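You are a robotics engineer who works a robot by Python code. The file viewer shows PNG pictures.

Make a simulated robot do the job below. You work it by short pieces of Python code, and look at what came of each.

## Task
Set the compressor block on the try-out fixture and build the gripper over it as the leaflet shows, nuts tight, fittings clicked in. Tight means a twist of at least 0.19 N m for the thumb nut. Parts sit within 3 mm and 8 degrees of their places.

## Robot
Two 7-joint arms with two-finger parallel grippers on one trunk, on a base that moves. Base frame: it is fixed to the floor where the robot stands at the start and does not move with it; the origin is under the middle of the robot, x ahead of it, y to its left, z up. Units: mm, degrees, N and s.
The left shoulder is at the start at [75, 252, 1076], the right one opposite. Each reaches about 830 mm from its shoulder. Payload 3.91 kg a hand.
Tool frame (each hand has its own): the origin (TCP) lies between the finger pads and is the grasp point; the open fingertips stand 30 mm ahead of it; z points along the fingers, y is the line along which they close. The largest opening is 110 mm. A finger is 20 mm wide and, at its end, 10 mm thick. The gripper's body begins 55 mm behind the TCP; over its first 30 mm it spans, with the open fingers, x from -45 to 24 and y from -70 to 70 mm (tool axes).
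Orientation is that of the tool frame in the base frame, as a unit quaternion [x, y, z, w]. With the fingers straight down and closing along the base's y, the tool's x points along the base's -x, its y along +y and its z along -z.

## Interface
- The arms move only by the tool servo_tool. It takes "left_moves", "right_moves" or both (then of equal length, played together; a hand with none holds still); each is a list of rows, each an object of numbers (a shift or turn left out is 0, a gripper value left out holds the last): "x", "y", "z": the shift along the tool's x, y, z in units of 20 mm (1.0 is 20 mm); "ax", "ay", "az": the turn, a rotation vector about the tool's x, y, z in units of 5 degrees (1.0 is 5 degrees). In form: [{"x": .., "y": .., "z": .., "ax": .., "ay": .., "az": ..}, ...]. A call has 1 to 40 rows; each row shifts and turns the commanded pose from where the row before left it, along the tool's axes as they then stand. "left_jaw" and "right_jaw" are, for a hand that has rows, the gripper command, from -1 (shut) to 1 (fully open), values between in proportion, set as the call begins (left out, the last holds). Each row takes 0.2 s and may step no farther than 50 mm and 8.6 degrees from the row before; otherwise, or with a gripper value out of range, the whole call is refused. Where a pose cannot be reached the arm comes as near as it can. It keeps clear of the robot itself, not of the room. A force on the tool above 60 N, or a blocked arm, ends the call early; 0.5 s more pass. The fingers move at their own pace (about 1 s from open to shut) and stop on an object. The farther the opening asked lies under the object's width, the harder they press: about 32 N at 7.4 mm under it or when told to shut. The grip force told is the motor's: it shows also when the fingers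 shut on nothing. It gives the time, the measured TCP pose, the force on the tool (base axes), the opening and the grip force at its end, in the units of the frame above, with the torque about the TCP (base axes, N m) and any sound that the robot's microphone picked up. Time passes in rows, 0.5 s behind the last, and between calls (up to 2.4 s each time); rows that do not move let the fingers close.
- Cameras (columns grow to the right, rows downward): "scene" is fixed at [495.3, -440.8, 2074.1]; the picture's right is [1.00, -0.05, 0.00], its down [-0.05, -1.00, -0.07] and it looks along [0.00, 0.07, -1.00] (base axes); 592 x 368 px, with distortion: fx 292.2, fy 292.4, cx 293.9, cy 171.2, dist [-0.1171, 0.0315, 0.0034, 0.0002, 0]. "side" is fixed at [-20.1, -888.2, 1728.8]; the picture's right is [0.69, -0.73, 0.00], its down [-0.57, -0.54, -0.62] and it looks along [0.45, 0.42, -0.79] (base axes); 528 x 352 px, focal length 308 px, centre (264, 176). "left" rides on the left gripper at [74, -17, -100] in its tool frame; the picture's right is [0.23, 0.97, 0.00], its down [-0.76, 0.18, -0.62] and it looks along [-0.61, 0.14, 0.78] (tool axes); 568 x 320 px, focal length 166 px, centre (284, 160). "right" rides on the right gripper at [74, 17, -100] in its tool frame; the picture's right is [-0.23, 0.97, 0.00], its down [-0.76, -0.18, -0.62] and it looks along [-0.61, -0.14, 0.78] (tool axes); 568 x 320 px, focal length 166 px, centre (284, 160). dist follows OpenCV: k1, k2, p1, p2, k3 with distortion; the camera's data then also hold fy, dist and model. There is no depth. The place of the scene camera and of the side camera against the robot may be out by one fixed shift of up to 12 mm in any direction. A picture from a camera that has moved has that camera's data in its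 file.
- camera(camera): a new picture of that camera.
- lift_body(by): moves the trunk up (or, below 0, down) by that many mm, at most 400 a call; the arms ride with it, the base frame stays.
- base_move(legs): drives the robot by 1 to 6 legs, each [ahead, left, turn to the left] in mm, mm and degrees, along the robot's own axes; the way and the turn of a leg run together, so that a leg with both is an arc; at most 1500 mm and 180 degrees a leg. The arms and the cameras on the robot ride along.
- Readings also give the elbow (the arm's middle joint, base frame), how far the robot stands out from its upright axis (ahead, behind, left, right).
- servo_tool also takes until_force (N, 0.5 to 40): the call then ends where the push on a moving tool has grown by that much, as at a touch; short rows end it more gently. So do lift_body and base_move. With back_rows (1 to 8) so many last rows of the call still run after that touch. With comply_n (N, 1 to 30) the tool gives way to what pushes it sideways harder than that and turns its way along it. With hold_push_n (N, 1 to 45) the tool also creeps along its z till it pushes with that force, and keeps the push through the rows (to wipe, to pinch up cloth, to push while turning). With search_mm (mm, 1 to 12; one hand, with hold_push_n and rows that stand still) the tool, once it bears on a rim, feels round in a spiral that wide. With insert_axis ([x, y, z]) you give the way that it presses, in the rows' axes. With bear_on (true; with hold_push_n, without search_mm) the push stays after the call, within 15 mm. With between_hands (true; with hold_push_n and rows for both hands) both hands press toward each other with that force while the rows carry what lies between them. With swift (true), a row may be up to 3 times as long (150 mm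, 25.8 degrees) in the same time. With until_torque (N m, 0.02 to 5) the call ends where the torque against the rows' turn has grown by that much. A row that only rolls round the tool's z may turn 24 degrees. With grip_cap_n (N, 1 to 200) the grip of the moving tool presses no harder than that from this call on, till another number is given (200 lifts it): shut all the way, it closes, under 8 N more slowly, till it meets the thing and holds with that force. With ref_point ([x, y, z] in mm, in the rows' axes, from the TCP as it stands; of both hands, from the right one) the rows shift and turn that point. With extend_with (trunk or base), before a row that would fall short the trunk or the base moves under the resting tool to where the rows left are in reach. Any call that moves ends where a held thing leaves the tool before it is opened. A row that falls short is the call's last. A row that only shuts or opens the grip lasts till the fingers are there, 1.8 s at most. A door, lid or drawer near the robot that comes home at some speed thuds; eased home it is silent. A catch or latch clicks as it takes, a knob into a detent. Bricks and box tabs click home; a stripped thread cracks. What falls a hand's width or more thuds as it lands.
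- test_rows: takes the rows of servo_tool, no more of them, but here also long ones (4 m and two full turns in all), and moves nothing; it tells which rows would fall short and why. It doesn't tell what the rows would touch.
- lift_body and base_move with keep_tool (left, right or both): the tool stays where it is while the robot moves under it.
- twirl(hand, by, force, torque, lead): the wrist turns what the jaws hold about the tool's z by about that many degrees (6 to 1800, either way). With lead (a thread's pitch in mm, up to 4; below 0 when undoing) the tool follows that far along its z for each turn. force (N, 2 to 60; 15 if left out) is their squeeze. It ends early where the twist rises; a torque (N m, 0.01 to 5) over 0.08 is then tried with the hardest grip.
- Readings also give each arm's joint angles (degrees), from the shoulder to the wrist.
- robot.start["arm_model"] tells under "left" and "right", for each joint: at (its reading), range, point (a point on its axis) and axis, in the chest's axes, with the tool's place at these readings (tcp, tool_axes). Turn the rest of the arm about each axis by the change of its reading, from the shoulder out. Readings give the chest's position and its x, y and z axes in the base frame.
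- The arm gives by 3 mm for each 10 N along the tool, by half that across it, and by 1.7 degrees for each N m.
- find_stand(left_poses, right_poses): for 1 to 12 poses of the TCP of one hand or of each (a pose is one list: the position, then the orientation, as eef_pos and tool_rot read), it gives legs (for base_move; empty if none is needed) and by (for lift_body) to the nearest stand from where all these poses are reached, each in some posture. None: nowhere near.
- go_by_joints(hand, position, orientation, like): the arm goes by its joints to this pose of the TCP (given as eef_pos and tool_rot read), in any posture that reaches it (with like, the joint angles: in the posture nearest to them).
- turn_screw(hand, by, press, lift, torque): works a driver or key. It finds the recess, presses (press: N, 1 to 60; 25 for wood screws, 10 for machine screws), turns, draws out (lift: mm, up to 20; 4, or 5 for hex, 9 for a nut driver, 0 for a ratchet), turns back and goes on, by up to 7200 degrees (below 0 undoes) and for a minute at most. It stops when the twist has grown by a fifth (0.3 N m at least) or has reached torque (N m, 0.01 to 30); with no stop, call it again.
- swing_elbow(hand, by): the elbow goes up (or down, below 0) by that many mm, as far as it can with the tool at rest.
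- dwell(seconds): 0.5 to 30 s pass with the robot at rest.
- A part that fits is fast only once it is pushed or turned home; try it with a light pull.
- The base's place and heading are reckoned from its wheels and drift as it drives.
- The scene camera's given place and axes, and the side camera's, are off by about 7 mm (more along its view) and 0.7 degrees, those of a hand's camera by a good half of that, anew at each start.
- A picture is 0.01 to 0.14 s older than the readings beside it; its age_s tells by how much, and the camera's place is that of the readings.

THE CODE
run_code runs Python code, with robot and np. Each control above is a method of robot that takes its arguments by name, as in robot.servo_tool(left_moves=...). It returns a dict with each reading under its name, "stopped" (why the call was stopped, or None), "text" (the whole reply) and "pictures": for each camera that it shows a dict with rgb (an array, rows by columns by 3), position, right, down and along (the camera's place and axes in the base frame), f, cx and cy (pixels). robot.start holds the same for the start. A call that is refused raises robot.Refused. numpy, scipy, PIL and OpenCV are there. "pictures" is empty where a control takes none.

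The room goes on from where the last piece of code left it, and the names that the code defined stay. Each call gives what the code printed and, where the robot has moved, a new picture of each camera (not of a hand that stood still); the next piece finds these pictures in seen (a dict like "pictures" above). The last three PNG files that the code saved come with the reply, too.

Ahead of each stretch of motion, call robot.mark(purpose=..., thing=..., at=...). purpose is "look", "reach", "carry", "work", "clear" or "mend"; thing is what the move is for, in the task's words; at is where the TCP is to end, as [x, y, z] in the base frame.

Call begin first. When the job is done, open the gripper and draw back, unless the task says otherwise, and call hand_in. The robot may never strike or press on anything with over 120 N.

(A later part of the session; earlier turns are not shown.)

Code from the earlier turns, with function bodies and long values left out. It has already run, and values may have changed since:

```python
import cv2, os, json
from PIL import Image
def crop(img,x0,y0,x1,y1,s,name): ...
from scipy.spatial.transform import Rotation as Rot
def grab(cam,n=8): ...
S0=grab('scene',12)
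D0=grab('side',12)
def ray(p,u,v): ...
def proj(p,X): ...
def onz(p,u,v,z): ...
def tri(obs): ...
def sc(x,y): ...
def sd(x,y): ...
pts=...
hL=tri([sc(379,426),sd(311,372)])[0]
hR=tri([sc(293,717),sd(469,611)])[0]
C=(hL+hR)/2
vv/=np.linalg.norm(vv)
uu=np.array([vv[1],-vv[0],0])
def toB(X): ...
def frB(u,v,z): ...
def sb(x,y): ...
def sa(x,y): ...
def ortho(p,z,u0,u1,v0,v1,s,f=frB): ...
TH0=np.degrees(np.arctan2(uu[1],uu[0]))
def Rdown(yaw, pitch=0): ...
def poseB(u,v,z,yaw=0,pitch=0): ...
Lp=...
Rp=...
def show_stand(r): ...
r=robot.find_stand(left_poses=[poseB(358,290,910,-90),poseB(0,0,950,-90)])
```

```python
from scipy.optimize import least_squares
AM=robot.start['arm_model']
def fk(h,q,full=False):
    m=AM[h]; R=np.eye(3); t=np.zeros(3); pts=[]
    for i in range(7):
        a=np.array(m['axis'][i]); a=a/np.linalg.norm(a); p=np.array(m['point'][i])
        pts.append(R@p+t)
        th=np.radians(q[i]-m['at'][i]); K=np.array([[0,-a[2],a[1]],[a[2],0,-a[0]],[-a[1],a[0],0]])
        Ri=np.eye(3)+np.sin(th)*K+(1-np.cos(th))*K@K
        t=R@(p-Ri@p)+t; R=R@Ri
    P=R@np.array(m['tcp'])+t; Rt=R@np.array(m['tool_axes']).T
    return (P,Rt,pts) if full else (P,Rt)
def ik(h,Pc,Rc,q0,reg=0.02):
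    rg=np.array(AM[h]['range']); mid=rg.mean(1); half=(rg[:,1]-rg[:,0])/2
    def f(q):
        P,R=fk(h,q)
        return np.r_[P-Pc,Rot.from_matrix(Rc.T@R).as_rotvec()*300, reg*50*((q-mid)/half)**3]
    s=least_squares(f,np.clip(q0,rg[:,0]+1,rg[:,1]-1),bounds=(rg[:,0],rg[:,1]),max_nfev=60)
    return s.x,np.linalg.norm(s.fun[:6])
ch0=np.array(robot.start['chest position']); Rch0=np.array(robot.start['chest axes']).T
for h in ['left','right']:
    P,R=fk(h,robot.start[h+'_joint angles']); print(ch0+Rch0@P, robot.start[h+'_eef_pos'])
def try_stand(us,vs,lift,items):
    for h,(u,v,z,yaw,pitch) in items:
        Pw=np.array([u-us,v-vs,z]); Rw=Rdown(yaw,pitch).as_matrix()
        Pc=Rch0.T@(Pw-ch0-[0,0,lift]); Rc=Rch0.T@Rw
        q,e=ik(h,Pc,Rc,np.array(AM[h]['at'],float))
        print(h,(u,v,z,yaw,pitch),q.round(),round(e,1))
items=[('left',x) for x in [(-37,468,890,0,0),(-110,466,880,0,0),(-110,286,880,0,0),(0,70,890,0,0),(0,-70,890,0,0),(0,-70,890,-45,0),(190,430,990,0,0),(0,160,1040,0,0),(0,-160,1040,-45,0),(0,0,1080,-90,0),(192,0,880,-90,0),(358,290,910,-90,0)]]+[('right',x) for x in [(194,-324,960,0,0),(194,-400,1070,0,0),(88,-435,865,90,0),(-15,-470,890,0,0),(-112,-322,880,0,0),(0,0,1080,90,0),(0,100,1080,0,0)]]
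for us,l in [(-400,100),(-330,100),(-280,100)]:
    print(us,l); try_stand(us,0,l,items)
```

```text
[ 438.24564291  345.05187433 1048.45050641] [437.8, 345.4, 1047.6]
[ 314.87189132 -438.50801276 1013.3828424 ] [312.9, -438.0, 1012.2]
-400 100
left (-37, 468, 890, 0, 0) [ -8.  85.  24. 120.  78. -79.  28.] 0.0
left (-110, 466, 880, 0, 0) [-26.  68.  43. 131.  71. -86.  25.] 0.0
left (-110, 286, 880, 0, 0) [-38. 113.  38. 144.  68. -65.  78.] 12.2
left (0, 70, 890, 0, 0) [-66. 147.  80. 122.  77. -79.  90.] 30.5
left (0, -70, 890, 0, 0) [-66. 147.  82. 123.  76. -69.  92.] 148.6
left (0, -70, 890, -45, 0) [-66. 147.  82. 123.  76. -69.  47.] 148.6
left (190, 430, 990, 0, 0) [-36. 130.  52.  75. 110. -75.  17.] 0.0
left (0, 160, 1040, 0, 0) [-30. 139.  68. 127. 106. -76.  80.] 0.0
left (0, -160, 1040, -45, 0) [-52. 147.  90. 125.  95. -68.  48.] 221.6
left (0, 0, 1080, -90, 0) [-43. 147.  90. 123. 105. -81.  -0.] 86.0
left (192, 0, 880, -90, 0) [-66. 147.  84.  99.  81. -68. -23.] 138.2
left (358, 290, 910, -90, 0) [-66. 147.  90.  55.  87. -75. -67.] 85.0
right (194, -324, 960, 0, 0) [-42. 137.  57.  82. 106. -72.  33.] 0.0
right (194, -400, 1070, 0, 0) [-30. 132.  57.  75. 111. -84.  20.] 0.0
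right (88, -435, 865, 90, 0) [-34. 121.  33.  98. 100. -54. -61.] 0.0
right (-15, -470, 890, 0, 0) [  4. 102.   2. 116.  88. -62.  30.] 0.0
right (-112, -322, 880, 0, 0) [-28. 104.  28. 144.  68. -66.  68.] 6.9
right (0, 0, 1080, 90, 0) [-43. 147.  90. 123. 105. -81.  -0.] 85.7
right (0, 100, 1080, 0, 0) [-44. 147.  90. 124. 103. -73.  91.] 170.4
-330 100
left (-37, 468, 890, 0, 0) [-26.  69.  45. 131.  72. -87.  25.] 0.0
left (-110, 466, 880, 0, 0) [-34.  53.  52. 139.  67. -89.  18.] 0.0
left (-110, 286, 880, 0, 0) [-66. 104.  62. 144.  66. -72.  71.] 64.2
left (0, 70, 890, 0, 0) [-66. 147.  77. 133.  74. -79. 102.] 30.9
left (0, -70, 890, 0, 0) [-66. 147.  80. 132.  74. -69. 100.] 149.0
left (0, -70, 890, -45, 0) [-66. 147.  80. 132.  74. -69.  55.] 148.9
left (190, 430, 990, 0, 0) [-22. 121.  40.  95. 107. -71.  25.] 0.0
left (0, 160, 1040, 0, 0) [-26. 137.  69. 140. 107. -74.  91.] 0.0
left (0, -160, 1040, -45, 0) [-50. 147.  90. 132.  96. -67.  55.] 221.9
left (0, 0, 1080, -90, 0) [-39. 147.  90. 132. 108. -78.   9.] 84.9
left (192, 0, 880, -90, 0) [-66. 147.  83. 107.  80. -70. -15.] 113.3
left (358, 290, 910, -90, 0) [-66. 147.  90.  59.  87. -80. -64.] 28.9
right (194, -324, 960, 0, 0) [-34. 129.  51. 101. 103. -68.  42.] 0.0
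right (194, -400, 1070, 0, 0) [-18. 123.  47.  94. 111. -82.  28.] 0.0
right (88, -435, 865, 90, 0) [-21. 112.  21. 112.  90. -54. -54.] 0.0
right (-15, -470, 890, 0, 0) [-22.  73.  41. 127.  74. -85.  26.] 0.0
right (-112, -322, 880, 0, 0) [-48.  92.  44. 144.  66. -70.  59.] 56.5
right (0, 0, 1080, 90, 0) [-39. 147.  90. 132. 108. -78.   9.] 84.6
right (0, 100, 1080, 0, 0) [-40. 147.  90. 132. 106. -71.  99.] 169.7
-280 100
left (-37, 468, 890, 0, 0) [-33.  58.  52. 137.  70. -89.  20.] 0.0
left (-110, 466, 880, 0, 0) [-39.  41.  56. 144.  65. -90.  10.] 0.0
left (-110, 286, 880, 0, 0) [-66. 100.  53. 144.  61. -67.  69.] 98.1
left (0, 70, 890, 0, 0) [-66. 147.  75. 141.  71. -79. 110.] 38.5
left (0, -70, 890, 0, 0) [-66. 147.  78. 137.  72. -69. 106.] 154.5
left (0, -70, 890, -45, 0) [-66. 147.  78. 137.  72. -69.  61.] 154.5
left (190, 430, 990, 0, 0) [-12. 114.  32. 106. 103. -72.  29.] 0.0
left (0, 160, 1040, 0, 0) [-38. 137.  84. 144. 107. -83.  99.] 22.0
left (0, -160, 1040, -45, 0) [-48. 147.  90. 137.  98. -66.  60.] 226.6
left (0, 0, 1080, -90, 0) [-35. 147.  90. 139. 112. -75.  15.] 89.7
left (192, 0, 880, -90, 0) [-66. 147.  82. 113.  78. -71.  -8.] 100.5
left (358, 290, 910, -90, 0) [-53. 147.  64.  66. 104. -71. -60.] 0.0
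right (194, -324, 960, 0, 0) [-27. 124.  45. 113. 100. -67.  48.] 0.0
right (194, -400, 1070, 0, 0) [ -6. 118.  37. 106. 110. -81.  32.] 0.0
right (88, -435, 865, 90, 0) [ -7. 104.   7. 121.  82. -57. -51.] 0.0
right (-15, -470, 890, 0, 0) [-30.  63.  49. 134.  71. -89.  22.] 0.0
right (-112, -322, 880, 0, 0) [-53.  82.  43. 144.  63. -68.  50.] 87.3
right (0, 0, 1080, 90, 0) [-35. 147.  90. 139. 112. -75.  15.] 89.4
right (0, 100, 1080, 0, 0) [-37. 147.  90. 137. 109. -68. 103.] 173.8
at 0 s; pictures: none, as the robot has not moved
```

```python
def ik_multi(h,Pc,Rc,n=10,seed=0):
    rng=np.random.default_rng(seed); rg=np.array(AM[h]['range']); out=[]
    seeds=[[70,60,-40,100,90,-80,40],[110,50,-90,100,90,-80,40],[30,80,10,110,90,-80,40],[-20,125,45,110,110,-80,40],[40,30,-30,100,30,-60,40],[100,40,-80,100,-90,80,-120]]
    for i in range(n):
        q0=np.array(seeds[i],float) if i<len(seeds) else rng.uniform(rg[:,0],rg[:,1])
        q,e=ik(h,Pc,Rc,q0); mid=rg.mean(1); half=(rg[:,1]-rg[:,0])/2
        out.append((e+10*np.sum(((q-mid)/half)**6),e,q))
    out.sort(key=lambda a:a[0]); return out
def try_stand(us,vs,lift,items,n=6):
    for h,(u,v,z,yaw,pitch) in items:
        Pw=np.array([u-us,v-vs,z]); Rw=Rdown(yaw,pitch).as_matrix()
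        Pc=Rch0.T@(Pw-ch0-[0,0,lift]); Rc=Rch0.T@Rw
        o=ik_multi(h,Pc,Rc,n)[0]; el=ch0+[us,vs,lift]+Rch0@fk(h,o[2],True)[2][3]
        print(h,(u,v,z,yaw,pitch),o[2].round(),round(o[1],1),'elbow',el.round())
for us,l in [(-420,100),(-350,150)]:
    print(us,l); try_stand(us,0,l,items)
```

```text
-420 100
left (-37, 468, 890, 0, 0) [  4. 102.   1. 117.  88. -62.  30.] 0.0 elbow [-286.  578. 1226.]
left (-110, 466, 880, 0, 0) [ 45. 104. -46. 128.  81. -57.  33.] 0.0 elbow [-339.  580. 1243.]
left (-110, 286, 880, 0, 0) [ 91.  74. -84. 143.  66. -83.  71.] 0.0 elbow [-237.  563. 1118.]
left (0, 70, 890, 0, 0) [113.  26. -99. 114.  79. -82.  89.] 0.0 elbow [ -36.  372. 1130.]
left (0, -70, 890, 0, 0) [113.   2. -98.  94.  81. -82.  93.] 0.0 elbow [ -15.  235. 1125.]
left (0, -70, 890, -45, 0) [113.   2. -98.  94.  81. -82.  48.] 0.0 elbow [ -14.  235. 1126.]
left (190, 430, 990, 0, 0) [121.  51. -89.  68.  89. -91.  17.] 0.0 elbow [-112.  493. 1176.]
left (0, 160, 1040, 0, 0) [ 132.   43.  -92.  123.  -81.   90. -100.] 0.0 elbow [ -85.  457. 1226.]
left (0, -160, 1040, -45, 0) [131. -13. -91.  77. 100. -89.  45.] 0.0 elbow [ -31.  147. 1229.]
left (0, 0, 1080, -90, 0) [136.  15. -90. 105. 105. -90.   1.] 0.0 elbow [ -25.  308. 1261.]
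left (192, 0, 880, -90, 0) [110.   0. -90.  52.  81. -83. -38.] 0.0 elbow [ -18.  222. 1111.]
left (358, 290, 910, -90, 0) [112.   8. -61.  11.  61. -81. -88.] 54.9 elbow [ -13.  270. 1140.]
right (194, -324, 960, 0, 0) [118.  44. -90.  75.  88. -88.  32.] 0.0 elbow [ -83. -460. 1164.]
right (194, -400, 1070, 0, 0) [131.  48. -92.  68.  94. -97.  20.] 0.0 elbow [-102. -478. 1219.]
right (88, -435, 865, 90, 0) [ 98.  66. -80.  93.  80. -79. -63.] 0.0 elbow [-194. -544. 1119.]
right (-15, -470, 890, 0, 0) [ -7. 105.  12. 112.  91. -60.  29.] 0.0 elbow [-264. -572. 1231.]
right (-112, -322, 880, 0, 0) [-20. 113.  19. 142.  70. -58.  72.] 0.0 elbow [-220. -555. 1241.]
right (0, 0, 1080, 90, 0) [136.  15. -90. 105. 105. -90.   1.] 0.0 elbow [ -25. -308. 1261.]
right (0, 100, 1080, 0, 0) [138.  -2. -91.  88. -74.  88. -90.] 0.0 elbow [ -26. -208. 1270.]
-350 150
left (-37, 468, 890, 0, 0) [ 33. 100. -39. 124.  76. -53.  35.] 0.0 elbow [-252.  583. 1270.]
left (-110, 466, 880, 0, 0) [ 43. 108. -62. 133.  66. -42.  42.] 0.0 elbow [-275.  577. 1306.]
left (-110, 286, 880, 0, 0) [ 101.   74. -115.  144.   51.  -71.   78.] 23.5 elbow [-166.  564. 1175.]
left (0, 70, 890, 0, 0) [ 105.   26. -102.  123.   67.  -82.   99.] 0.0 elbow [  23.  373. 1133.]
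left (0, -70, 890, 0, 0) [ 105.    2. -101.  102.   71.  -83.  104.] 0.0 elbow [  44.  232. 1128.]
left (0, -70, 890, -45, 0) [ 106.    1. -102.  102.   72.  -82.   59.] 0.0 elbow [  45.  231. 1131.]
left (190, 430, 990, 0, 0) [112.  63. -85.  89.  86. -86.  26.] 0.0 elbow [ -99.  536. 1201.]
left (0, 160, 1040, 0, 0) [126.  45. -95. 137. -89.  87. -88.] 0.0 elbow [ -20.  468. 1247.]
left (0, -160, 1040, -45, 0) [126. -14. -93.  90.  94. -86.  58.] 0.0 elbow [  42.  145. 1250.]
left (0, 0, 1080, -90, 0) [132.  14. -92. 119.  99. -86.  15.] 0.0 elbow [  50.  304. 1287.]
left (192, 0, 880, -90, 0) [105.   7. -93.  72.  76. -80. -24.] 0.0 elbow [  45.  265. 1130.]
left (358, 290, 910, -90, 0) [107.   8. -59.  11.  59. -81. -88.] 2.8 elbow [  53.  272. 1161.]
right (194, -324, 960, 0, 0) [111.  54. -88.  94.  83. -84.  41.] 0.0 elbow [ -56. -501. 1188.]
right (194, -400, 1070, 0, 0) [-26. 125.  48.  91. 108. -76.  27.] 0.0 elbow [ -87. -511. 1324.]
right (88, -435, 865, 90, 0) [ 81.  73. -72. 104.  74. -72. -58.] 0.0 elbow [-175. -563. 1155.]
right (-15, -470, 890, 0, 0) [ 27.  97. -30. 121.  78. -58.  33.] 0.0 elbow [-246. -584. 1249.]
right (-112, -322, 880, 0, 0) [  5.  61.  -6. 144.  49. -93.  48.] 17.4 elbow [-320. -542. 1068.]
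right (0, 0, 1080, 90, 0) [132.  14. -92. 120.  99. -86.  15.] 0.0 elbow [  50. -304. 1287.]
right (0, 100, 1080, 0, 0) [133.  -3. -93. 102. -79.  84. -75.] 0.0 elbow [  49. -204. 1295.]
at 0 s; pictures: none, as the robot has not moved
```

```python
LAST=dict(robot.start)
def upd(r):
    global LAST
    for k,v in r.items():
        if k!='pictures': LAST[k]=v
    return r
def brief(r,h=None):
    upd(r)
    print('t',r.get('t'),'stopped:',r.get('stopped'))
    for hh in ([h] if h else ['left','right']):
        if hh+'_eef_pos' in r:
            print(' ',hh,'B',toB(np.array(r[hh+'_eef_pos'])).round(1),'F',r[hh+'_contact_force'],'T',r[hh+'_ft_torque'],'w',r[hh+'_width'],'g',r[hh+'_grip_force'],'q',np.round(r[hh+'_joint angles']).astype(int))
tgt=frB(-420,0,0)
robot.mark(purpose='reach',thing='the try-out fixture and its parts (take a stand at the bench)',at=[float(x) for x in frB(18,345,1147)])
r=robot.lift_body(by=100); print(r['text']); upd(r)
d=tgt[:2]-np.array(r['robot x, y, heading'][:2]); a=np.radians(TH0)/2
b=np.array([[np.cos(a),np.sin(a)],[-np.sin(a),np.cos(a)]])@d/(np.sin(a)/a)
print(b)
r=robot.base_move(legs=[[float(b[0]),float(b[1]),float(TH0)]]); print(r['text']); upd(r)
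print(toB(np.array(list(r['robot x, y, heading'][:2])+[0])))
```

```text
t: 1.8
left_eef_pos: [436.9, 345.8, 1145.3]
left_tool_rot: [0.0, 1.0, 0.0, -0.002]
left_contact_force: [0.6, 0.5, -0.5]
left_ft_torque: [0.01, 0.01, -0.03]
left_width: 110.2
left_grip_force: 0.0
left_joint angles: [-3.3, 130.7, 30.8, 107.7, 124.7, -79.0, 34.0]
left_elbow: [170.9, 494.7, 1376.1]
right_eef_pos: [314.0, -438.3, 1112.1]
right_tool_rot: [0.001, 1.0, 0.0, -0.001]
right_contact_force: [-0.3, 0.3, 0.8]
right_ft_torque: [-0.03, -0.05, 0.02]
right_width: 110.2
right_grip_force: 0.0
right_joint angles: [13.2, 86.2, 35.1, 126.1, 103.2, -113.4, 37.4]
right_elbow: [75.1, -587.6, 1174.6]
trunk travel left (down, up): [-440.0, 74.0]
robot x, y, heading: [-0.3, -0.3, -0.0]
stands out: [490.0, 280.0, 576.0, 654.0]
chest position: [32.9, -0.4, 1189.9]
chest axes: [[0.9274, 0.0, -0.374], [0.0, 1.0, 0.0], [0.374, 0.0, 0.9274]]
[ 146.15194681 -239.40275014]
t: 4.9
left_eef_pos: [623.5, -66.3, 1146.8]
left_tool_rot: [0.162, 0.987, 0.0, 0.0]
left_contact_force: [-0.3, 0.9, -0.1]
left_ft_torque: [0.05, 0.01, 0.01]
left_width: 110.2
left_grip_force: 0.0
left_joint angles: [-3.0, 130.6, 30.9, 107.7, 124.8, -79.2, 34.1]
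left_elbow: [417.2, 158.0, 1379.3]
right_eef_pos: [257.0, -771.3, 1111.2]
right_tool_rot: [0.162, 0.987, 0.0, 0.0]
right_contact_force: [-0.2, 0.3, 1.0]
right_ft_torque: [0.01, -0.03, 0.01]
right_width: 110.2
right_grip_force: 0.0
right_joint angles: [13.2, 86.3, 35.2, 126.1, 103.2, -113.4, 37.5]
right_elbow: [-17.5, -834.5, 1173.9]
trunk travel left (down, up): [-441.0, 73.0]
robot x, y, heading: [99.0, -252.8, -18.8]
stands out: [489.0, 280.0, 576.0, 654.0]
chest position: [129.5, -264.9, 1190.2]
chest axes: [[0.8792, -0.2953, -0.3738], [0.3185, 0.9479, 0.0002], [0.3543, -0.1192, 0.9275]]
[-425.71970677    5.37033749    0.        ]
at 5 s; pictures: scene, right, left, side
```

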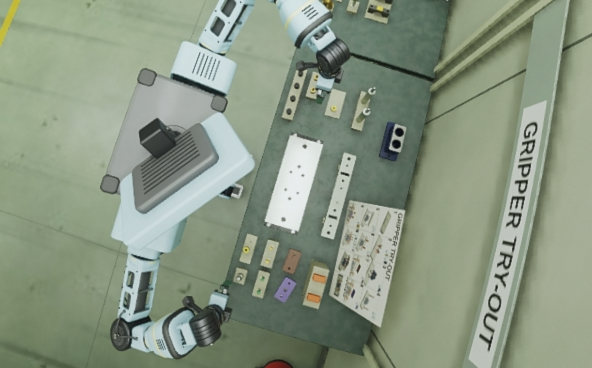

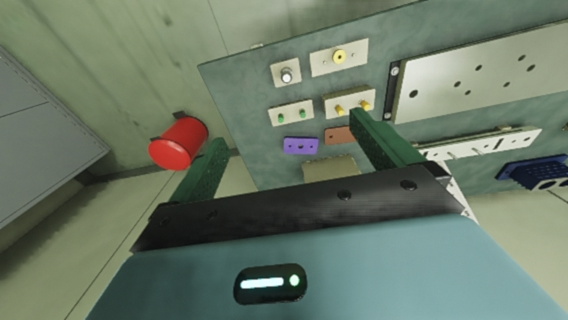

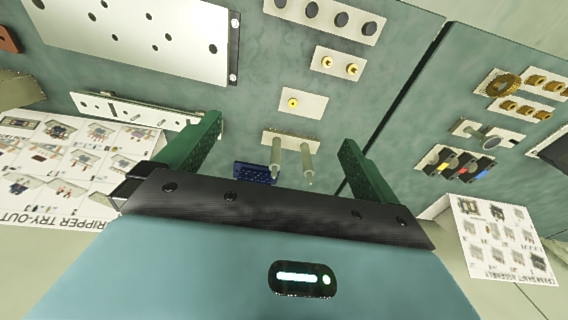

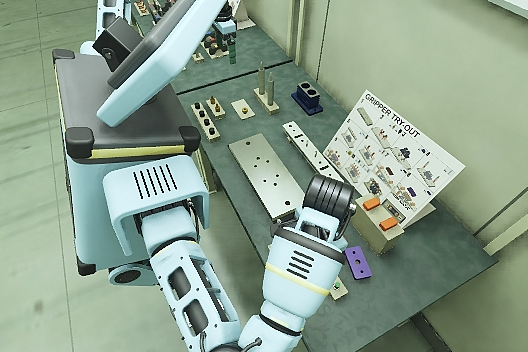

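```python
from scipy.spatial.transform import Slerp
from scipy.interpolate import CubicSpline
def pose(h): return np.array(LAST[h+'_eef_pos'],float), Rot.from_quat(LAST[h+'_tool_rot'])
SN=[]
def snap(h,n=4,tag=''):
    p=grab(h,n); p['hand']=h; p['P'],p['R']=pose(h); p['tag']=tag; p['base']=list(LAST['robot x, y, heading']); SN.append(p); return p
for h in ['left','right']:
    p=snap(h,6,'stand'); P_,R_=pose(h); Rc=np.array([p['right'],p['down'],p['along']]).T
    print(h,R_.inv().apply(p['position']-P_).round(2),(R_.as_matrix().T@Rc).T.round(4))
def mount(h):
    s=-1 if h=='left' else 1
    p=[x for x in SN if x['hand']==h][0]; Rc=np.array([p['right'],p['down'],p['along']]).T
    return p['R'].inv().apply(p['position']-p['P']), Rot.from_matrix(p['R'].as_matrix().T@Rc)
def path(P0,R0,wps,step=36,astep=7.0,rad=40,ease=True,nmin=1):
    """poses along rounded polyline; wps: list of (P,R)"""
    Ps=[np.array(P0,float)]+[np.array(w[0],float) for w in wps]; Rs=[R0]+[w[1] for w in wps]
    L=[max(np.linalg.norm(Ps[i+1]-Ps[i]),np.degrees((Rs[i].inv()*Rs[i+1]).magnitude())*step/astep,1e-3) for i in range(len(wps))]
    S=np.r_[0,np.cumsum(L)]; sl=Slerp(S,Rot.concatenate(Rs)); Pa=np.array(Ps)
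    lin=lambda s: np.array([np.interp(s,S,Pa[:,k]) for k in range(3)])
    def at(s):
        for i in range(1,len(S)-1):
            r=min(rad,L[i-1]*0.45,L[i]*0.45)
            if abs(s-S[i])<r:
                t=(s-S[i]+r)/(2*r); return (1-t)**2*lin(S[i]-r)+2*t*(1-t)*Pa[i]+t*t*lin(S[i]+r)
        return lin(s)
    T=S[-1]
    if ease and T>step*0.5:
        n=max(int(np.ceil(T/step+1.4)),nmin); w=np.ones(n); 
        if n>=3: w[0]=0.55; w[-1]=0.35; w[-2]=0.75 if n>3 else 1
    else:
        n=max(int(np.ceil(T/step)),nmin); w=np.ones(n)
    ss=np.cumsum(w)/w.sum()*T
    return [(at(min(s,T)),sl(min(s,T))) for s in ss]
def torows(P0,R0,ps):
    rows=[]; P,R=np.array(P0,float),R0
    for Pn,Rn in ps:
        d=R.inv().apply(Pn-P)/20; a=np.degrees((R.inv()*Rn).as_rotvec())/5
        rows.append(dict(x=float(d[0]),y=float(d[1]),z=float(d[2]),ax=float(a[0]),ay=float(a[1]),az=float(a[2]))); P,R=Pn,Rn
    return rows
def plan(h,wps,**k):
    P,R=pose(h); return torows(P,R,path(P,R,wps,**k))
def test(h,wps,**k):
    rows=plan(h,wps,**k); r=robot.test_rows(**{h+'_moves':rows}); print(len(rows),'rows:',r['text']); return r
def jaw(w): return float(np.clip(w/55-1,-1,1))
def go(h,wps,w=None,still=0,pk={},quiet=False,**kw):
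    rows=plan(h,wps,**pk)+[{}]*still; rows=[x if x else dict(x=0.0) for x in rows]
    a={h+'_moves':rows}
    if w is not None: a[h+'_jaw']=jaw(w)
    r=robot.servo_tool(**a,**kw); upd(r)
    if not quiet:
        brief(r,h); P,R=pose(h); print('   err',(P-wps[-1][0]).round(1),np.degrees((R*wps[-1][1].inv()).as_rotvec()).round(2), 'elbow',toB(np.array(r[h+'_elbow'])).round())
        ex=[l for l in r['text'].split('\n') if not any(l.startswith(k) for k in ['t:','left_','right_','trunk tr','robot x','stands','chest'])]
        if ex: print('   >>',ex)
    return r
def mark(p,t,at): robot.mark(purpose=p,thing=t,at=[round(float(x),1) for x in at])
LTL=tri([sa(683,163),sb(339,55)])[0]; LTR=tri([sa(488,1100),sb(937,519)])[0]; LBL=tri([sa(238,82),sb(76,436)])[0]
lx=(LTR-LTL); LW=np.linalg.norm(lx); lx/=LW; ly=LTL-LBL; ly-=lx*(ly@lx); LH=np.linalg.norm(ly); ly/=LH; ln=np.cross(lx,ly); print(LW,LH,ln)
def leafpose(a,s,D,h='right'):
    foot=LTL-ly*LH+lx*a+ly*s; cam=foot+ln*D
    Rc=Rot.from_matrix(np.array([-lx,ly,-ln]).T); t,Rm=mount(h); R=Rc*Rm.inv(); return cam-R.apply(t),R
for a in [(205,275,270),(230,185,205)]:
    P_,R_=leafpose(*a); print(toB(P_),R_.as_matrix().round(2)); test('right',[(P_,R_)])
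```

```text
left [  74.25  -18.61 -100.1 ] [[ 2.288e-01  9.734e-01  2.000e-04]
 [-7.627e-01  1.794e-01 -6.215e-01]
 [-6.050e-01  1.419e-01  7.834e-01]]
right [  74.26   18.96 -101.6 ] [[-2.266e-01  9.740e-01 -7.000e-04]
 [-7.614e-01 -1.776e-01 -6.233e-01]
 [-6.073e-01 -1.408e-01  7.819e-01]]
409.0024009229638 282.1913432707432 [-0.8119436   0.22499076  0.53863415]
[ 287.85227369 -204.54186987 1138.56769963] [[-0.95  0.05  0.31]
 [ 0.03  1.   -0.09]
 [-0.31 -0.07 -0.95]]
14 rows: right hand would fall short: row 12, 13, 14 (row 12: joint 2 at its end (1 is at the shoulder); short by 30.0 mm and 2.0 degrees; another posture of the arm reaches the last pose; with extend_with the robot looks for a place from which the rows are in reach)
[ 295.8505719  -228.84100002 1027.68226551] [[-0.95  0.05  0.31]
 [ 0.03  1.   -0.09]
 [-0.31 -0.07 -0.95]]
15 rows: right hand would fall short: row 13, 14, 15 (row 13: joint 1, 2 at its end (1 is at the shoulder); short by 12.0 mm and 1.0 degrees; another posture of the arm reaches the last pose; with extend_with the robot looks for a place from which the rows are in reach)
at 5 s; pictures: scene, side
```

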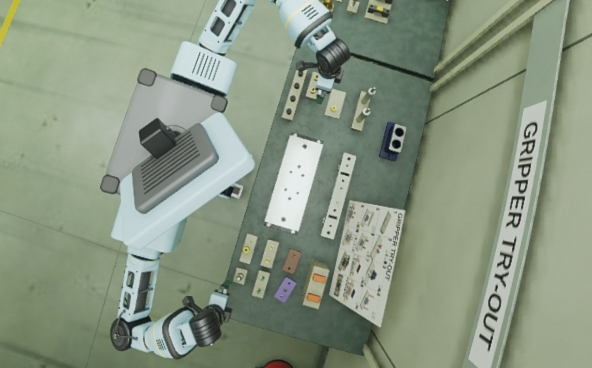

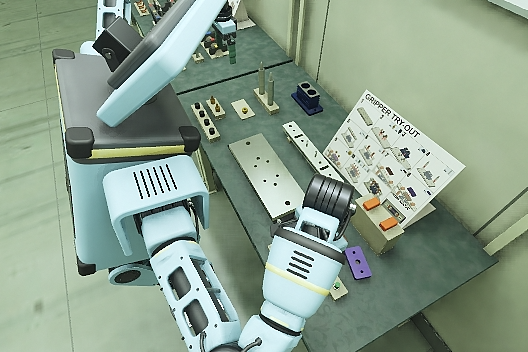

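```python
def chest(): return np.array(LAST['chest position']),np.array(LAST['chest axes']).T
def ikw(h,P,R,n=6,q0=None):
    c,Rc=chest()
    if q0 is not None: return ik(h,Rc.T@(P-c),Rc.T@R.as_matrix(),np.array(q0,float))
    o=ik_multi(h,Rc.T@(P-c),Rc.T@R.as_matrix(),n)[0]; return o[2],o[1]
def fkw(h,q):
    c,Rc=chest(); P,R,pts=fk(h,q,True); return c+Rc@P,Rc@R,[c+Rc@p for p in pts]
def jpath(h,q1,n=8):
    q0=np.array(LAST[h+'_joint angles'])
    for t in np.linspace(0,1,n+1):
        P,R,pp=fkw(h,q0+(q1-q0)*t); print(round(t,2),toB(P).round(),'z-axis',R[:,2].round(2),'elbow',toB(pp[3]).round())
for a in [(205,275,270),(230,185,205)]:
    P_,R_=leafpose(*a); q,e=ikw('right',P_,R_); print(q.round(),e)
P1,R1=leafpose(205,275,280); q1,e=ikw('right',P1,R1,q0=[130,20,-90,40,90,-80,40]); print(q1.round(),e); jpath('right',q1)
```

```text
[122.  19. -84.  46.  83. -87.  10.] 0.0017215767335696823
[110.  23. -80.  50.  75. -79.  10.] 0.0009803615895021928
[123.  21. -85.  50.  84. -87.  12.] 0.0016304583396209143
0.0 [-104. -430. 1113.] z-axis [-0. -0. -1.] elbow [-341. -580. 1175.]
0.12 [ -67. -443. 1085.] z-axis [ 0.11  0.18 -0.98] elbow [-331. -575. 1127.]
0.25 [ -19. -435. 1053.] z-axis [ 0.19  0.34 -0.92] elbow [-301. -560. 1087.]
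0.38 [  37. -405. 1026.] z-axis [ 0.23  0.44 -0.87] elbow [-253. -536. 1062.]
0.5 [  95. -355. 1012.] z-axis [ 0.22  0.49 -0.84] elbow [-197. -505. 1059.]
0.62 [ 149. -298. 1014.] z-axis [ 0.2   0.47 -0.86] elbow [-141. -468. 1079.]
0.75 [ 197. -247. 1033.] z-axis [ 0.19  0.37 -0.91] elbow [ -94. -425. 1121.]
0.88 [ 241. -214. 1073.] z-axis [ 0.23  0.18 -0.96] elbow [ -63. -380. 1180.]
1.0 [ 279. -205. 1144.] z-axis [ 0.31 -0.09 -0.95] elbow [ -54. -334. 1248.]
at 5 s; pictures: none, as the robot has not moved
```

```python
mark('look','the leaflet',P1)
r=robot.go_by_joints(hand='right',position=[float(x) for x in P1],orientation=[float(x) for x in R1.as_quat()],like=[float(x) for x in q1]); brief(r,'right'); print(r['text'])
p=snap('right',10,'leaf1'); print(p['R'].inv().apply(p['position']-p['P']).round(2))
def leafimg(p,s=3.5):
    A,Sx=np.meshgrid(np.arange(-10,LW+10,1/s),np.arange(LH+10,-10,-1/s))
    X=(LTL-ly*LH)[None]+A.reshape(-1,1)*lx+Sx.reshape(-1,1)*ly
    px=proj(p,X).reshape(A.shape+(2,)).astype(np.float32)
    return cv2.remap(p['rgb'],px[...,0],px[...,1],cv2.INTER_LANCZOS4)
Image.fromarray(leafimg(p)).save('a.png')
```

```text
t 9.8 stopped: None
  right B [ 278.7 -205.1 1144.5] F [0.4, 0.4, -0.3] T [-0.03, 0.0, -0.05] w 110.2 g 0.0 q [124  21 -84  50  84 -87  12]
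t: 9.8
left_eef_pos: [623.3, -66.0, 1147.0]
left_tool_rot: [0.162, 0.987, 0.0, 0.001]
left_contact_force: [-0.4, -0.3, -0.5]
left_ft_torque: [-0.03, -0.01, -0.01]
left_width: 110.2
left_grip_force: 0.0
left_joint angles: [-2.6, 130.6, 30.9, 107.7, 124.9, -79.4, 34.1]
left_elbow: [415.7, 162.0, 1378.1]
right_eef_pos: [692.4, -686.8, 1144.5]
right_tool_rot: [0.021, 0.987, -0.039, 0.157]
right_contact_force: [0.4, 0.4, -0.3]
right_ft_torque: [-0.03, 0.0, -0.05]
right_width: 110.2
right_grip_force: 0.0
right_joint angles: [123.5, 21.0, -84.3, 49.5, 83.8, -87.4, 12.2]
right_elbow: [336.0, -698.7, 1250.7]
trunk travel left (down, up): [-441.0, 73.0]
robot x, y, heading: [99.0, -252.9, -18.8]
stands out: [736.0, 280.0, 576.0, 412.0]
chest position: [129.6, -265.5, 1187.9]
chest axes: [[0.8781, -0.2951, -0.3766], [0.3185, 0.9479, -0.0001], [0.3571, -0.1198, 0.9264]]
[ 73.65  17.18 -99.86]
at 10 s; pictures: scene, right, side, a.png
```

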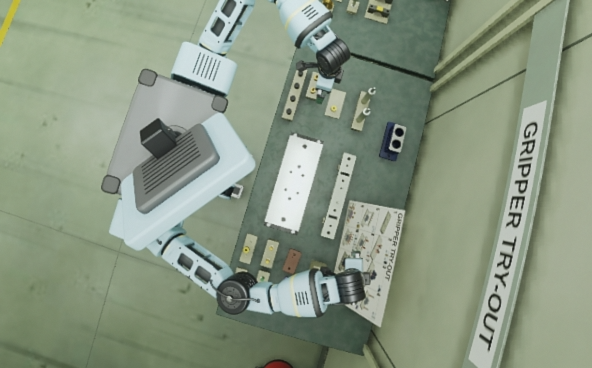

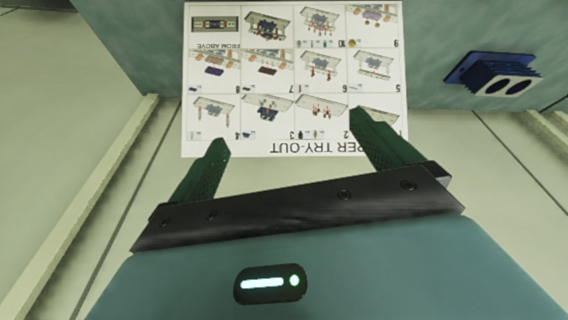

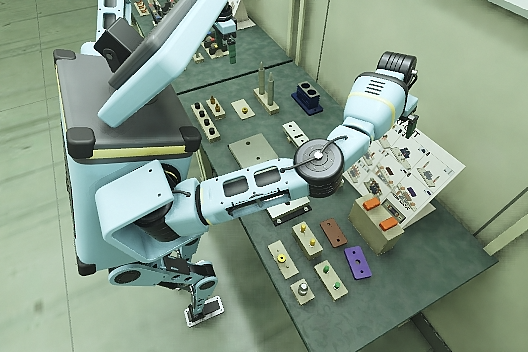

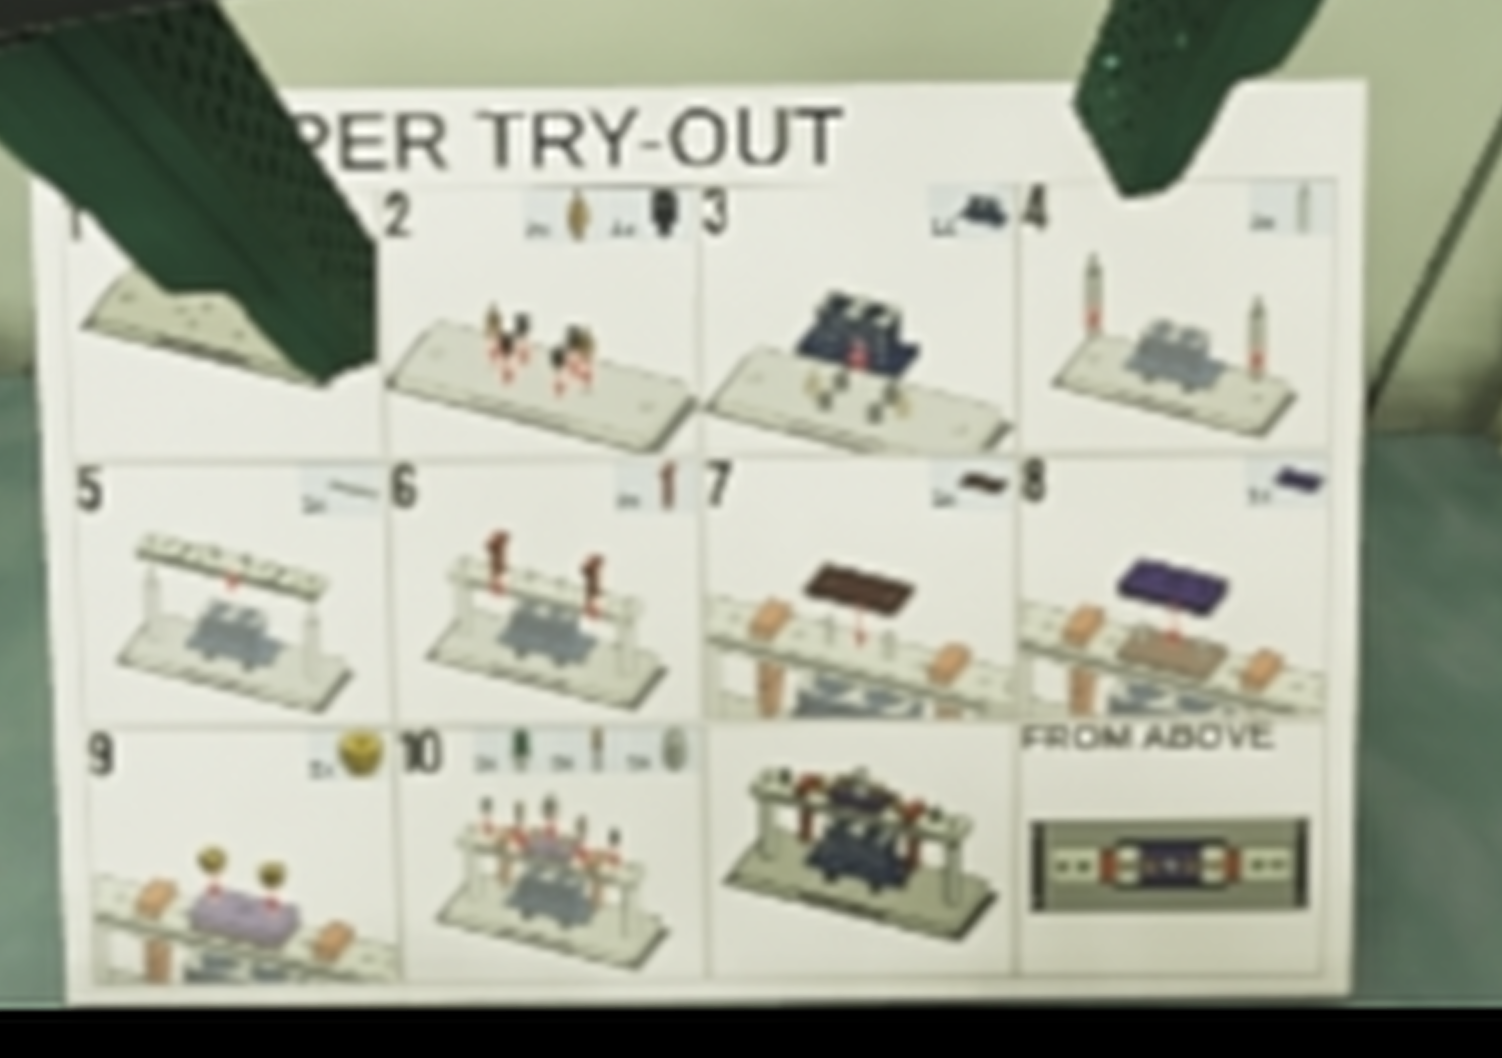

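```python
P2,R2=leafpose(215,180,182); print(toB(P2)); test('right',[(P2,R2)])
mark('look','the leaflet',P2)
r=go('right',[(P2,R2)])
p=snap('right',12,'leaf2'); print(p['R'].inv().apply(p['position']-p['P']).round(2))
im=p['rgb'][::-1,::-1]
crop(np.ascontiguousarray(im),110,150,300,320,7,'a.png')
crop(np.ascontiguousarray(im),270,150,460,320,7,'b.png')
```

```text
[ 311.449357   -212.68589096 1011.10848035]
6 rows: every row is in reach
t 11.4 stopped: None
  right B [ 313.3 -213.9 1010.3] F [0.3, -0.9, 0.5] T [0.0, 0.0, 0.01] w 110.2 g 0.0 q [111  18 -86  40  80 -74   7]
   err [ 1.4 -1.8 -0.8] [ 0.09 -0.37  0.07] elbow [ -45. -313. 1179.]
   >> ["right joints allow a turn about the tool's z of: [160.0, -180.0]"]
[  74.16   18.37 -100.05]
at 11 s; pictures: scene, right, side, a.png, b.png
```

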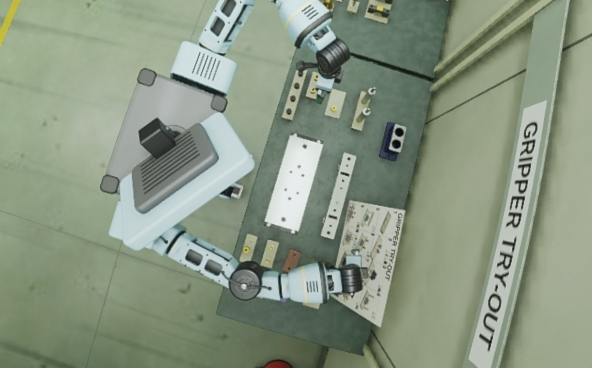

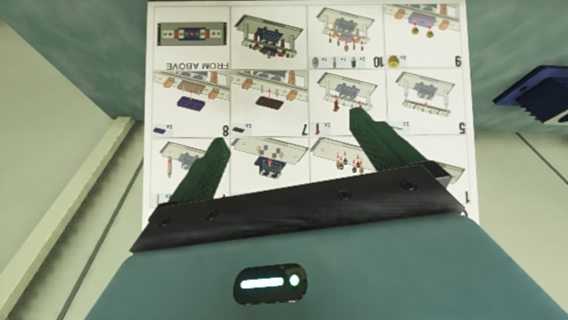

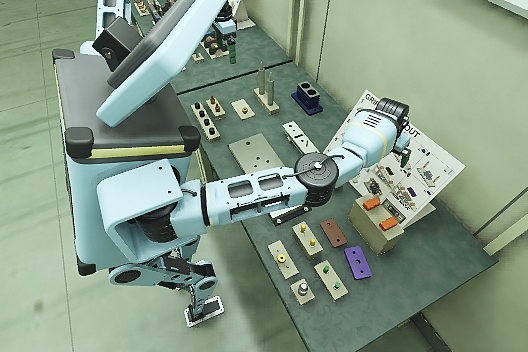

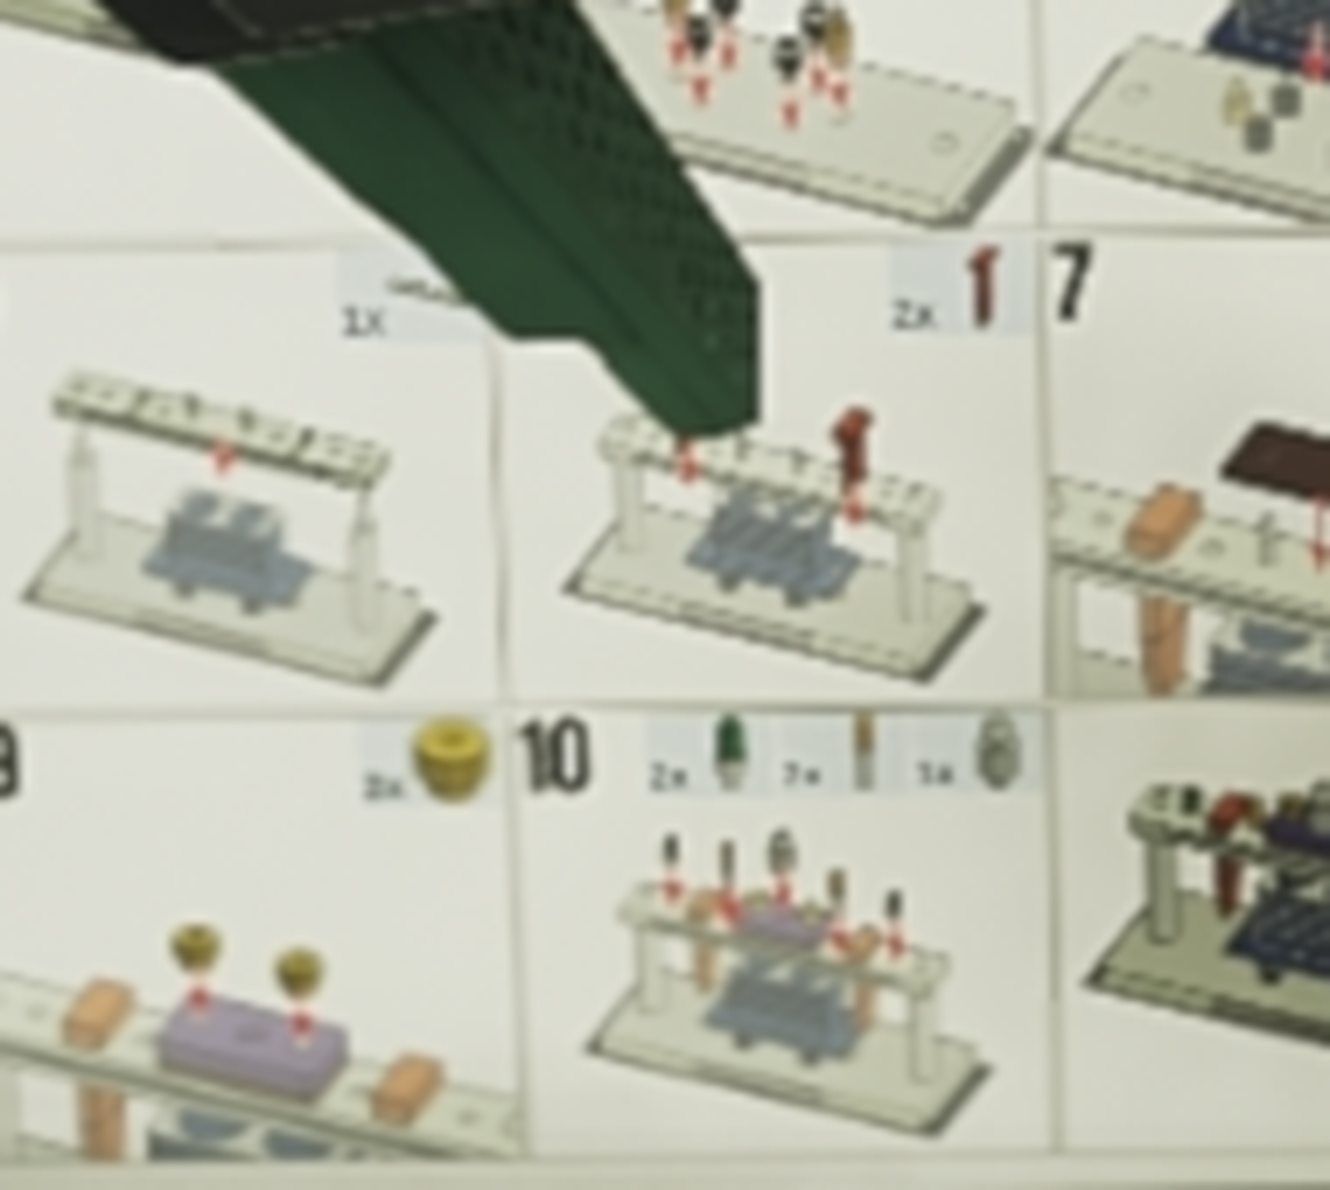

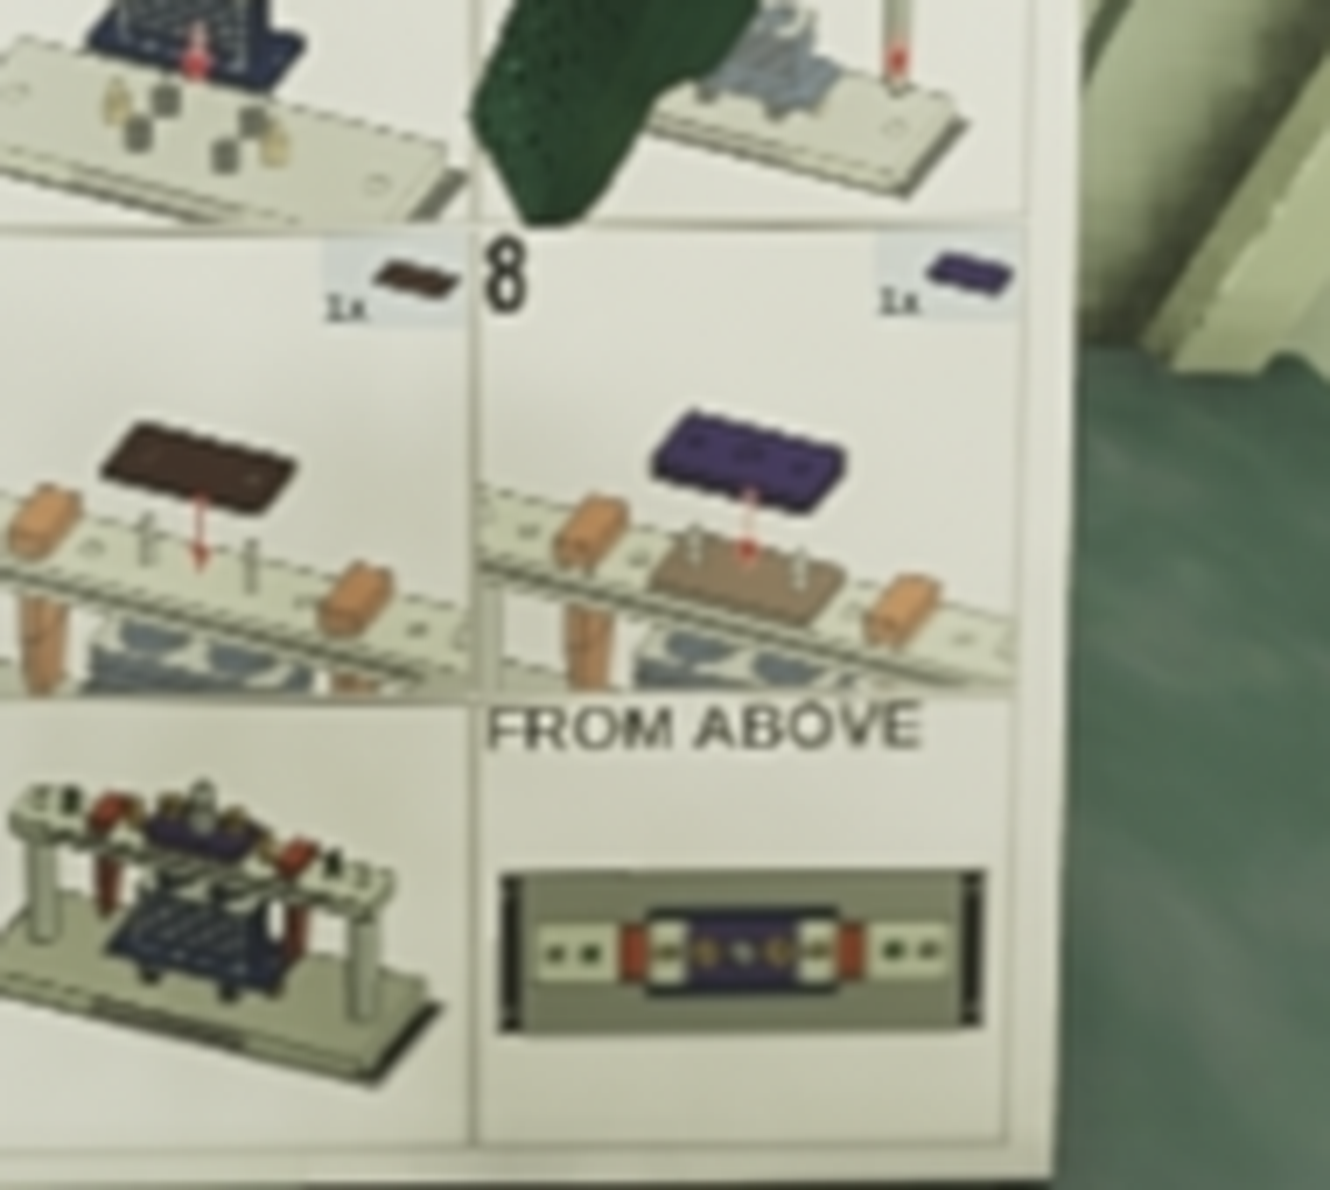

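```python
print(seen['right']['position'],SN[-1]['position'],r['pictures']['right']['position'] if r['pictures'] else None, LAST['right_eef_pos'])
for i in range(3):
    q=robot.camera(camera='right')['pictures']['right']; print(q['position'],q['along'],q['age_s'])
for i in range(2):
    q=robot.camera(camera='left')['pictures']['left']; print(q['position'],q['along'],q['age_s'])
print(SN[0]['position'],SN[0]['along'],LAST['left_eef_pos'])
print(open('now.json').read()[:1500]); print(os.listdir('pics')[:20])
crop(SN[0]['rgb'],0,0,400,200,4,'a.png')
crop(SN[1]['rgb'],250,0,568,200,5,'b.png')
```

```text
[ 621.1 -677.9 1079.7] [ 621.1 -677.9 1079.7] None [722.1, -706.7, 1010.3]
[ 621.1 -677.9 1079.7] [ 0.8146 -0.2235 -0.5352] 0.105
[ 621.1 -677.9 1079.7] [ 0.8146 -0.2235 -0.5352] 0.105
[ 621.1 -677.9 1079.7] [ 0.8146 -0.2235 -0.5352] 0.105
[ 546.9  -60.  1247.2] [ 0.6191 -0.0592 -0.7831] 0.114
[ 546.9  -60.  1247.2] [ 0.6191 -0.0592 -0.7831] 0.114
[ 547.2  -60.2 1246.9] [ 0.6186 -0.0589 -0.7834] [623.3, -66.2, 1147.1]
{"scene": "pics/075_scene", "right": "pics/075_right", "left": "pics/075_left", "side": "pics/075_side"}
['001_scene.png', '060_side.png', '078_right.png', '025_side.png', '001_right.png', '056_right.png', '019_side.png', '060_left.json', '033_side.png', '043_right.json', '056_right.json', '058_right.png', '079_left.json', '009_scene.png', '048_left.png', '000_scene.png', '034_left.json', '042_right.png', '013_scene.png', '074_right.png']
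at 11 s; pictures: a.png, b.png
```

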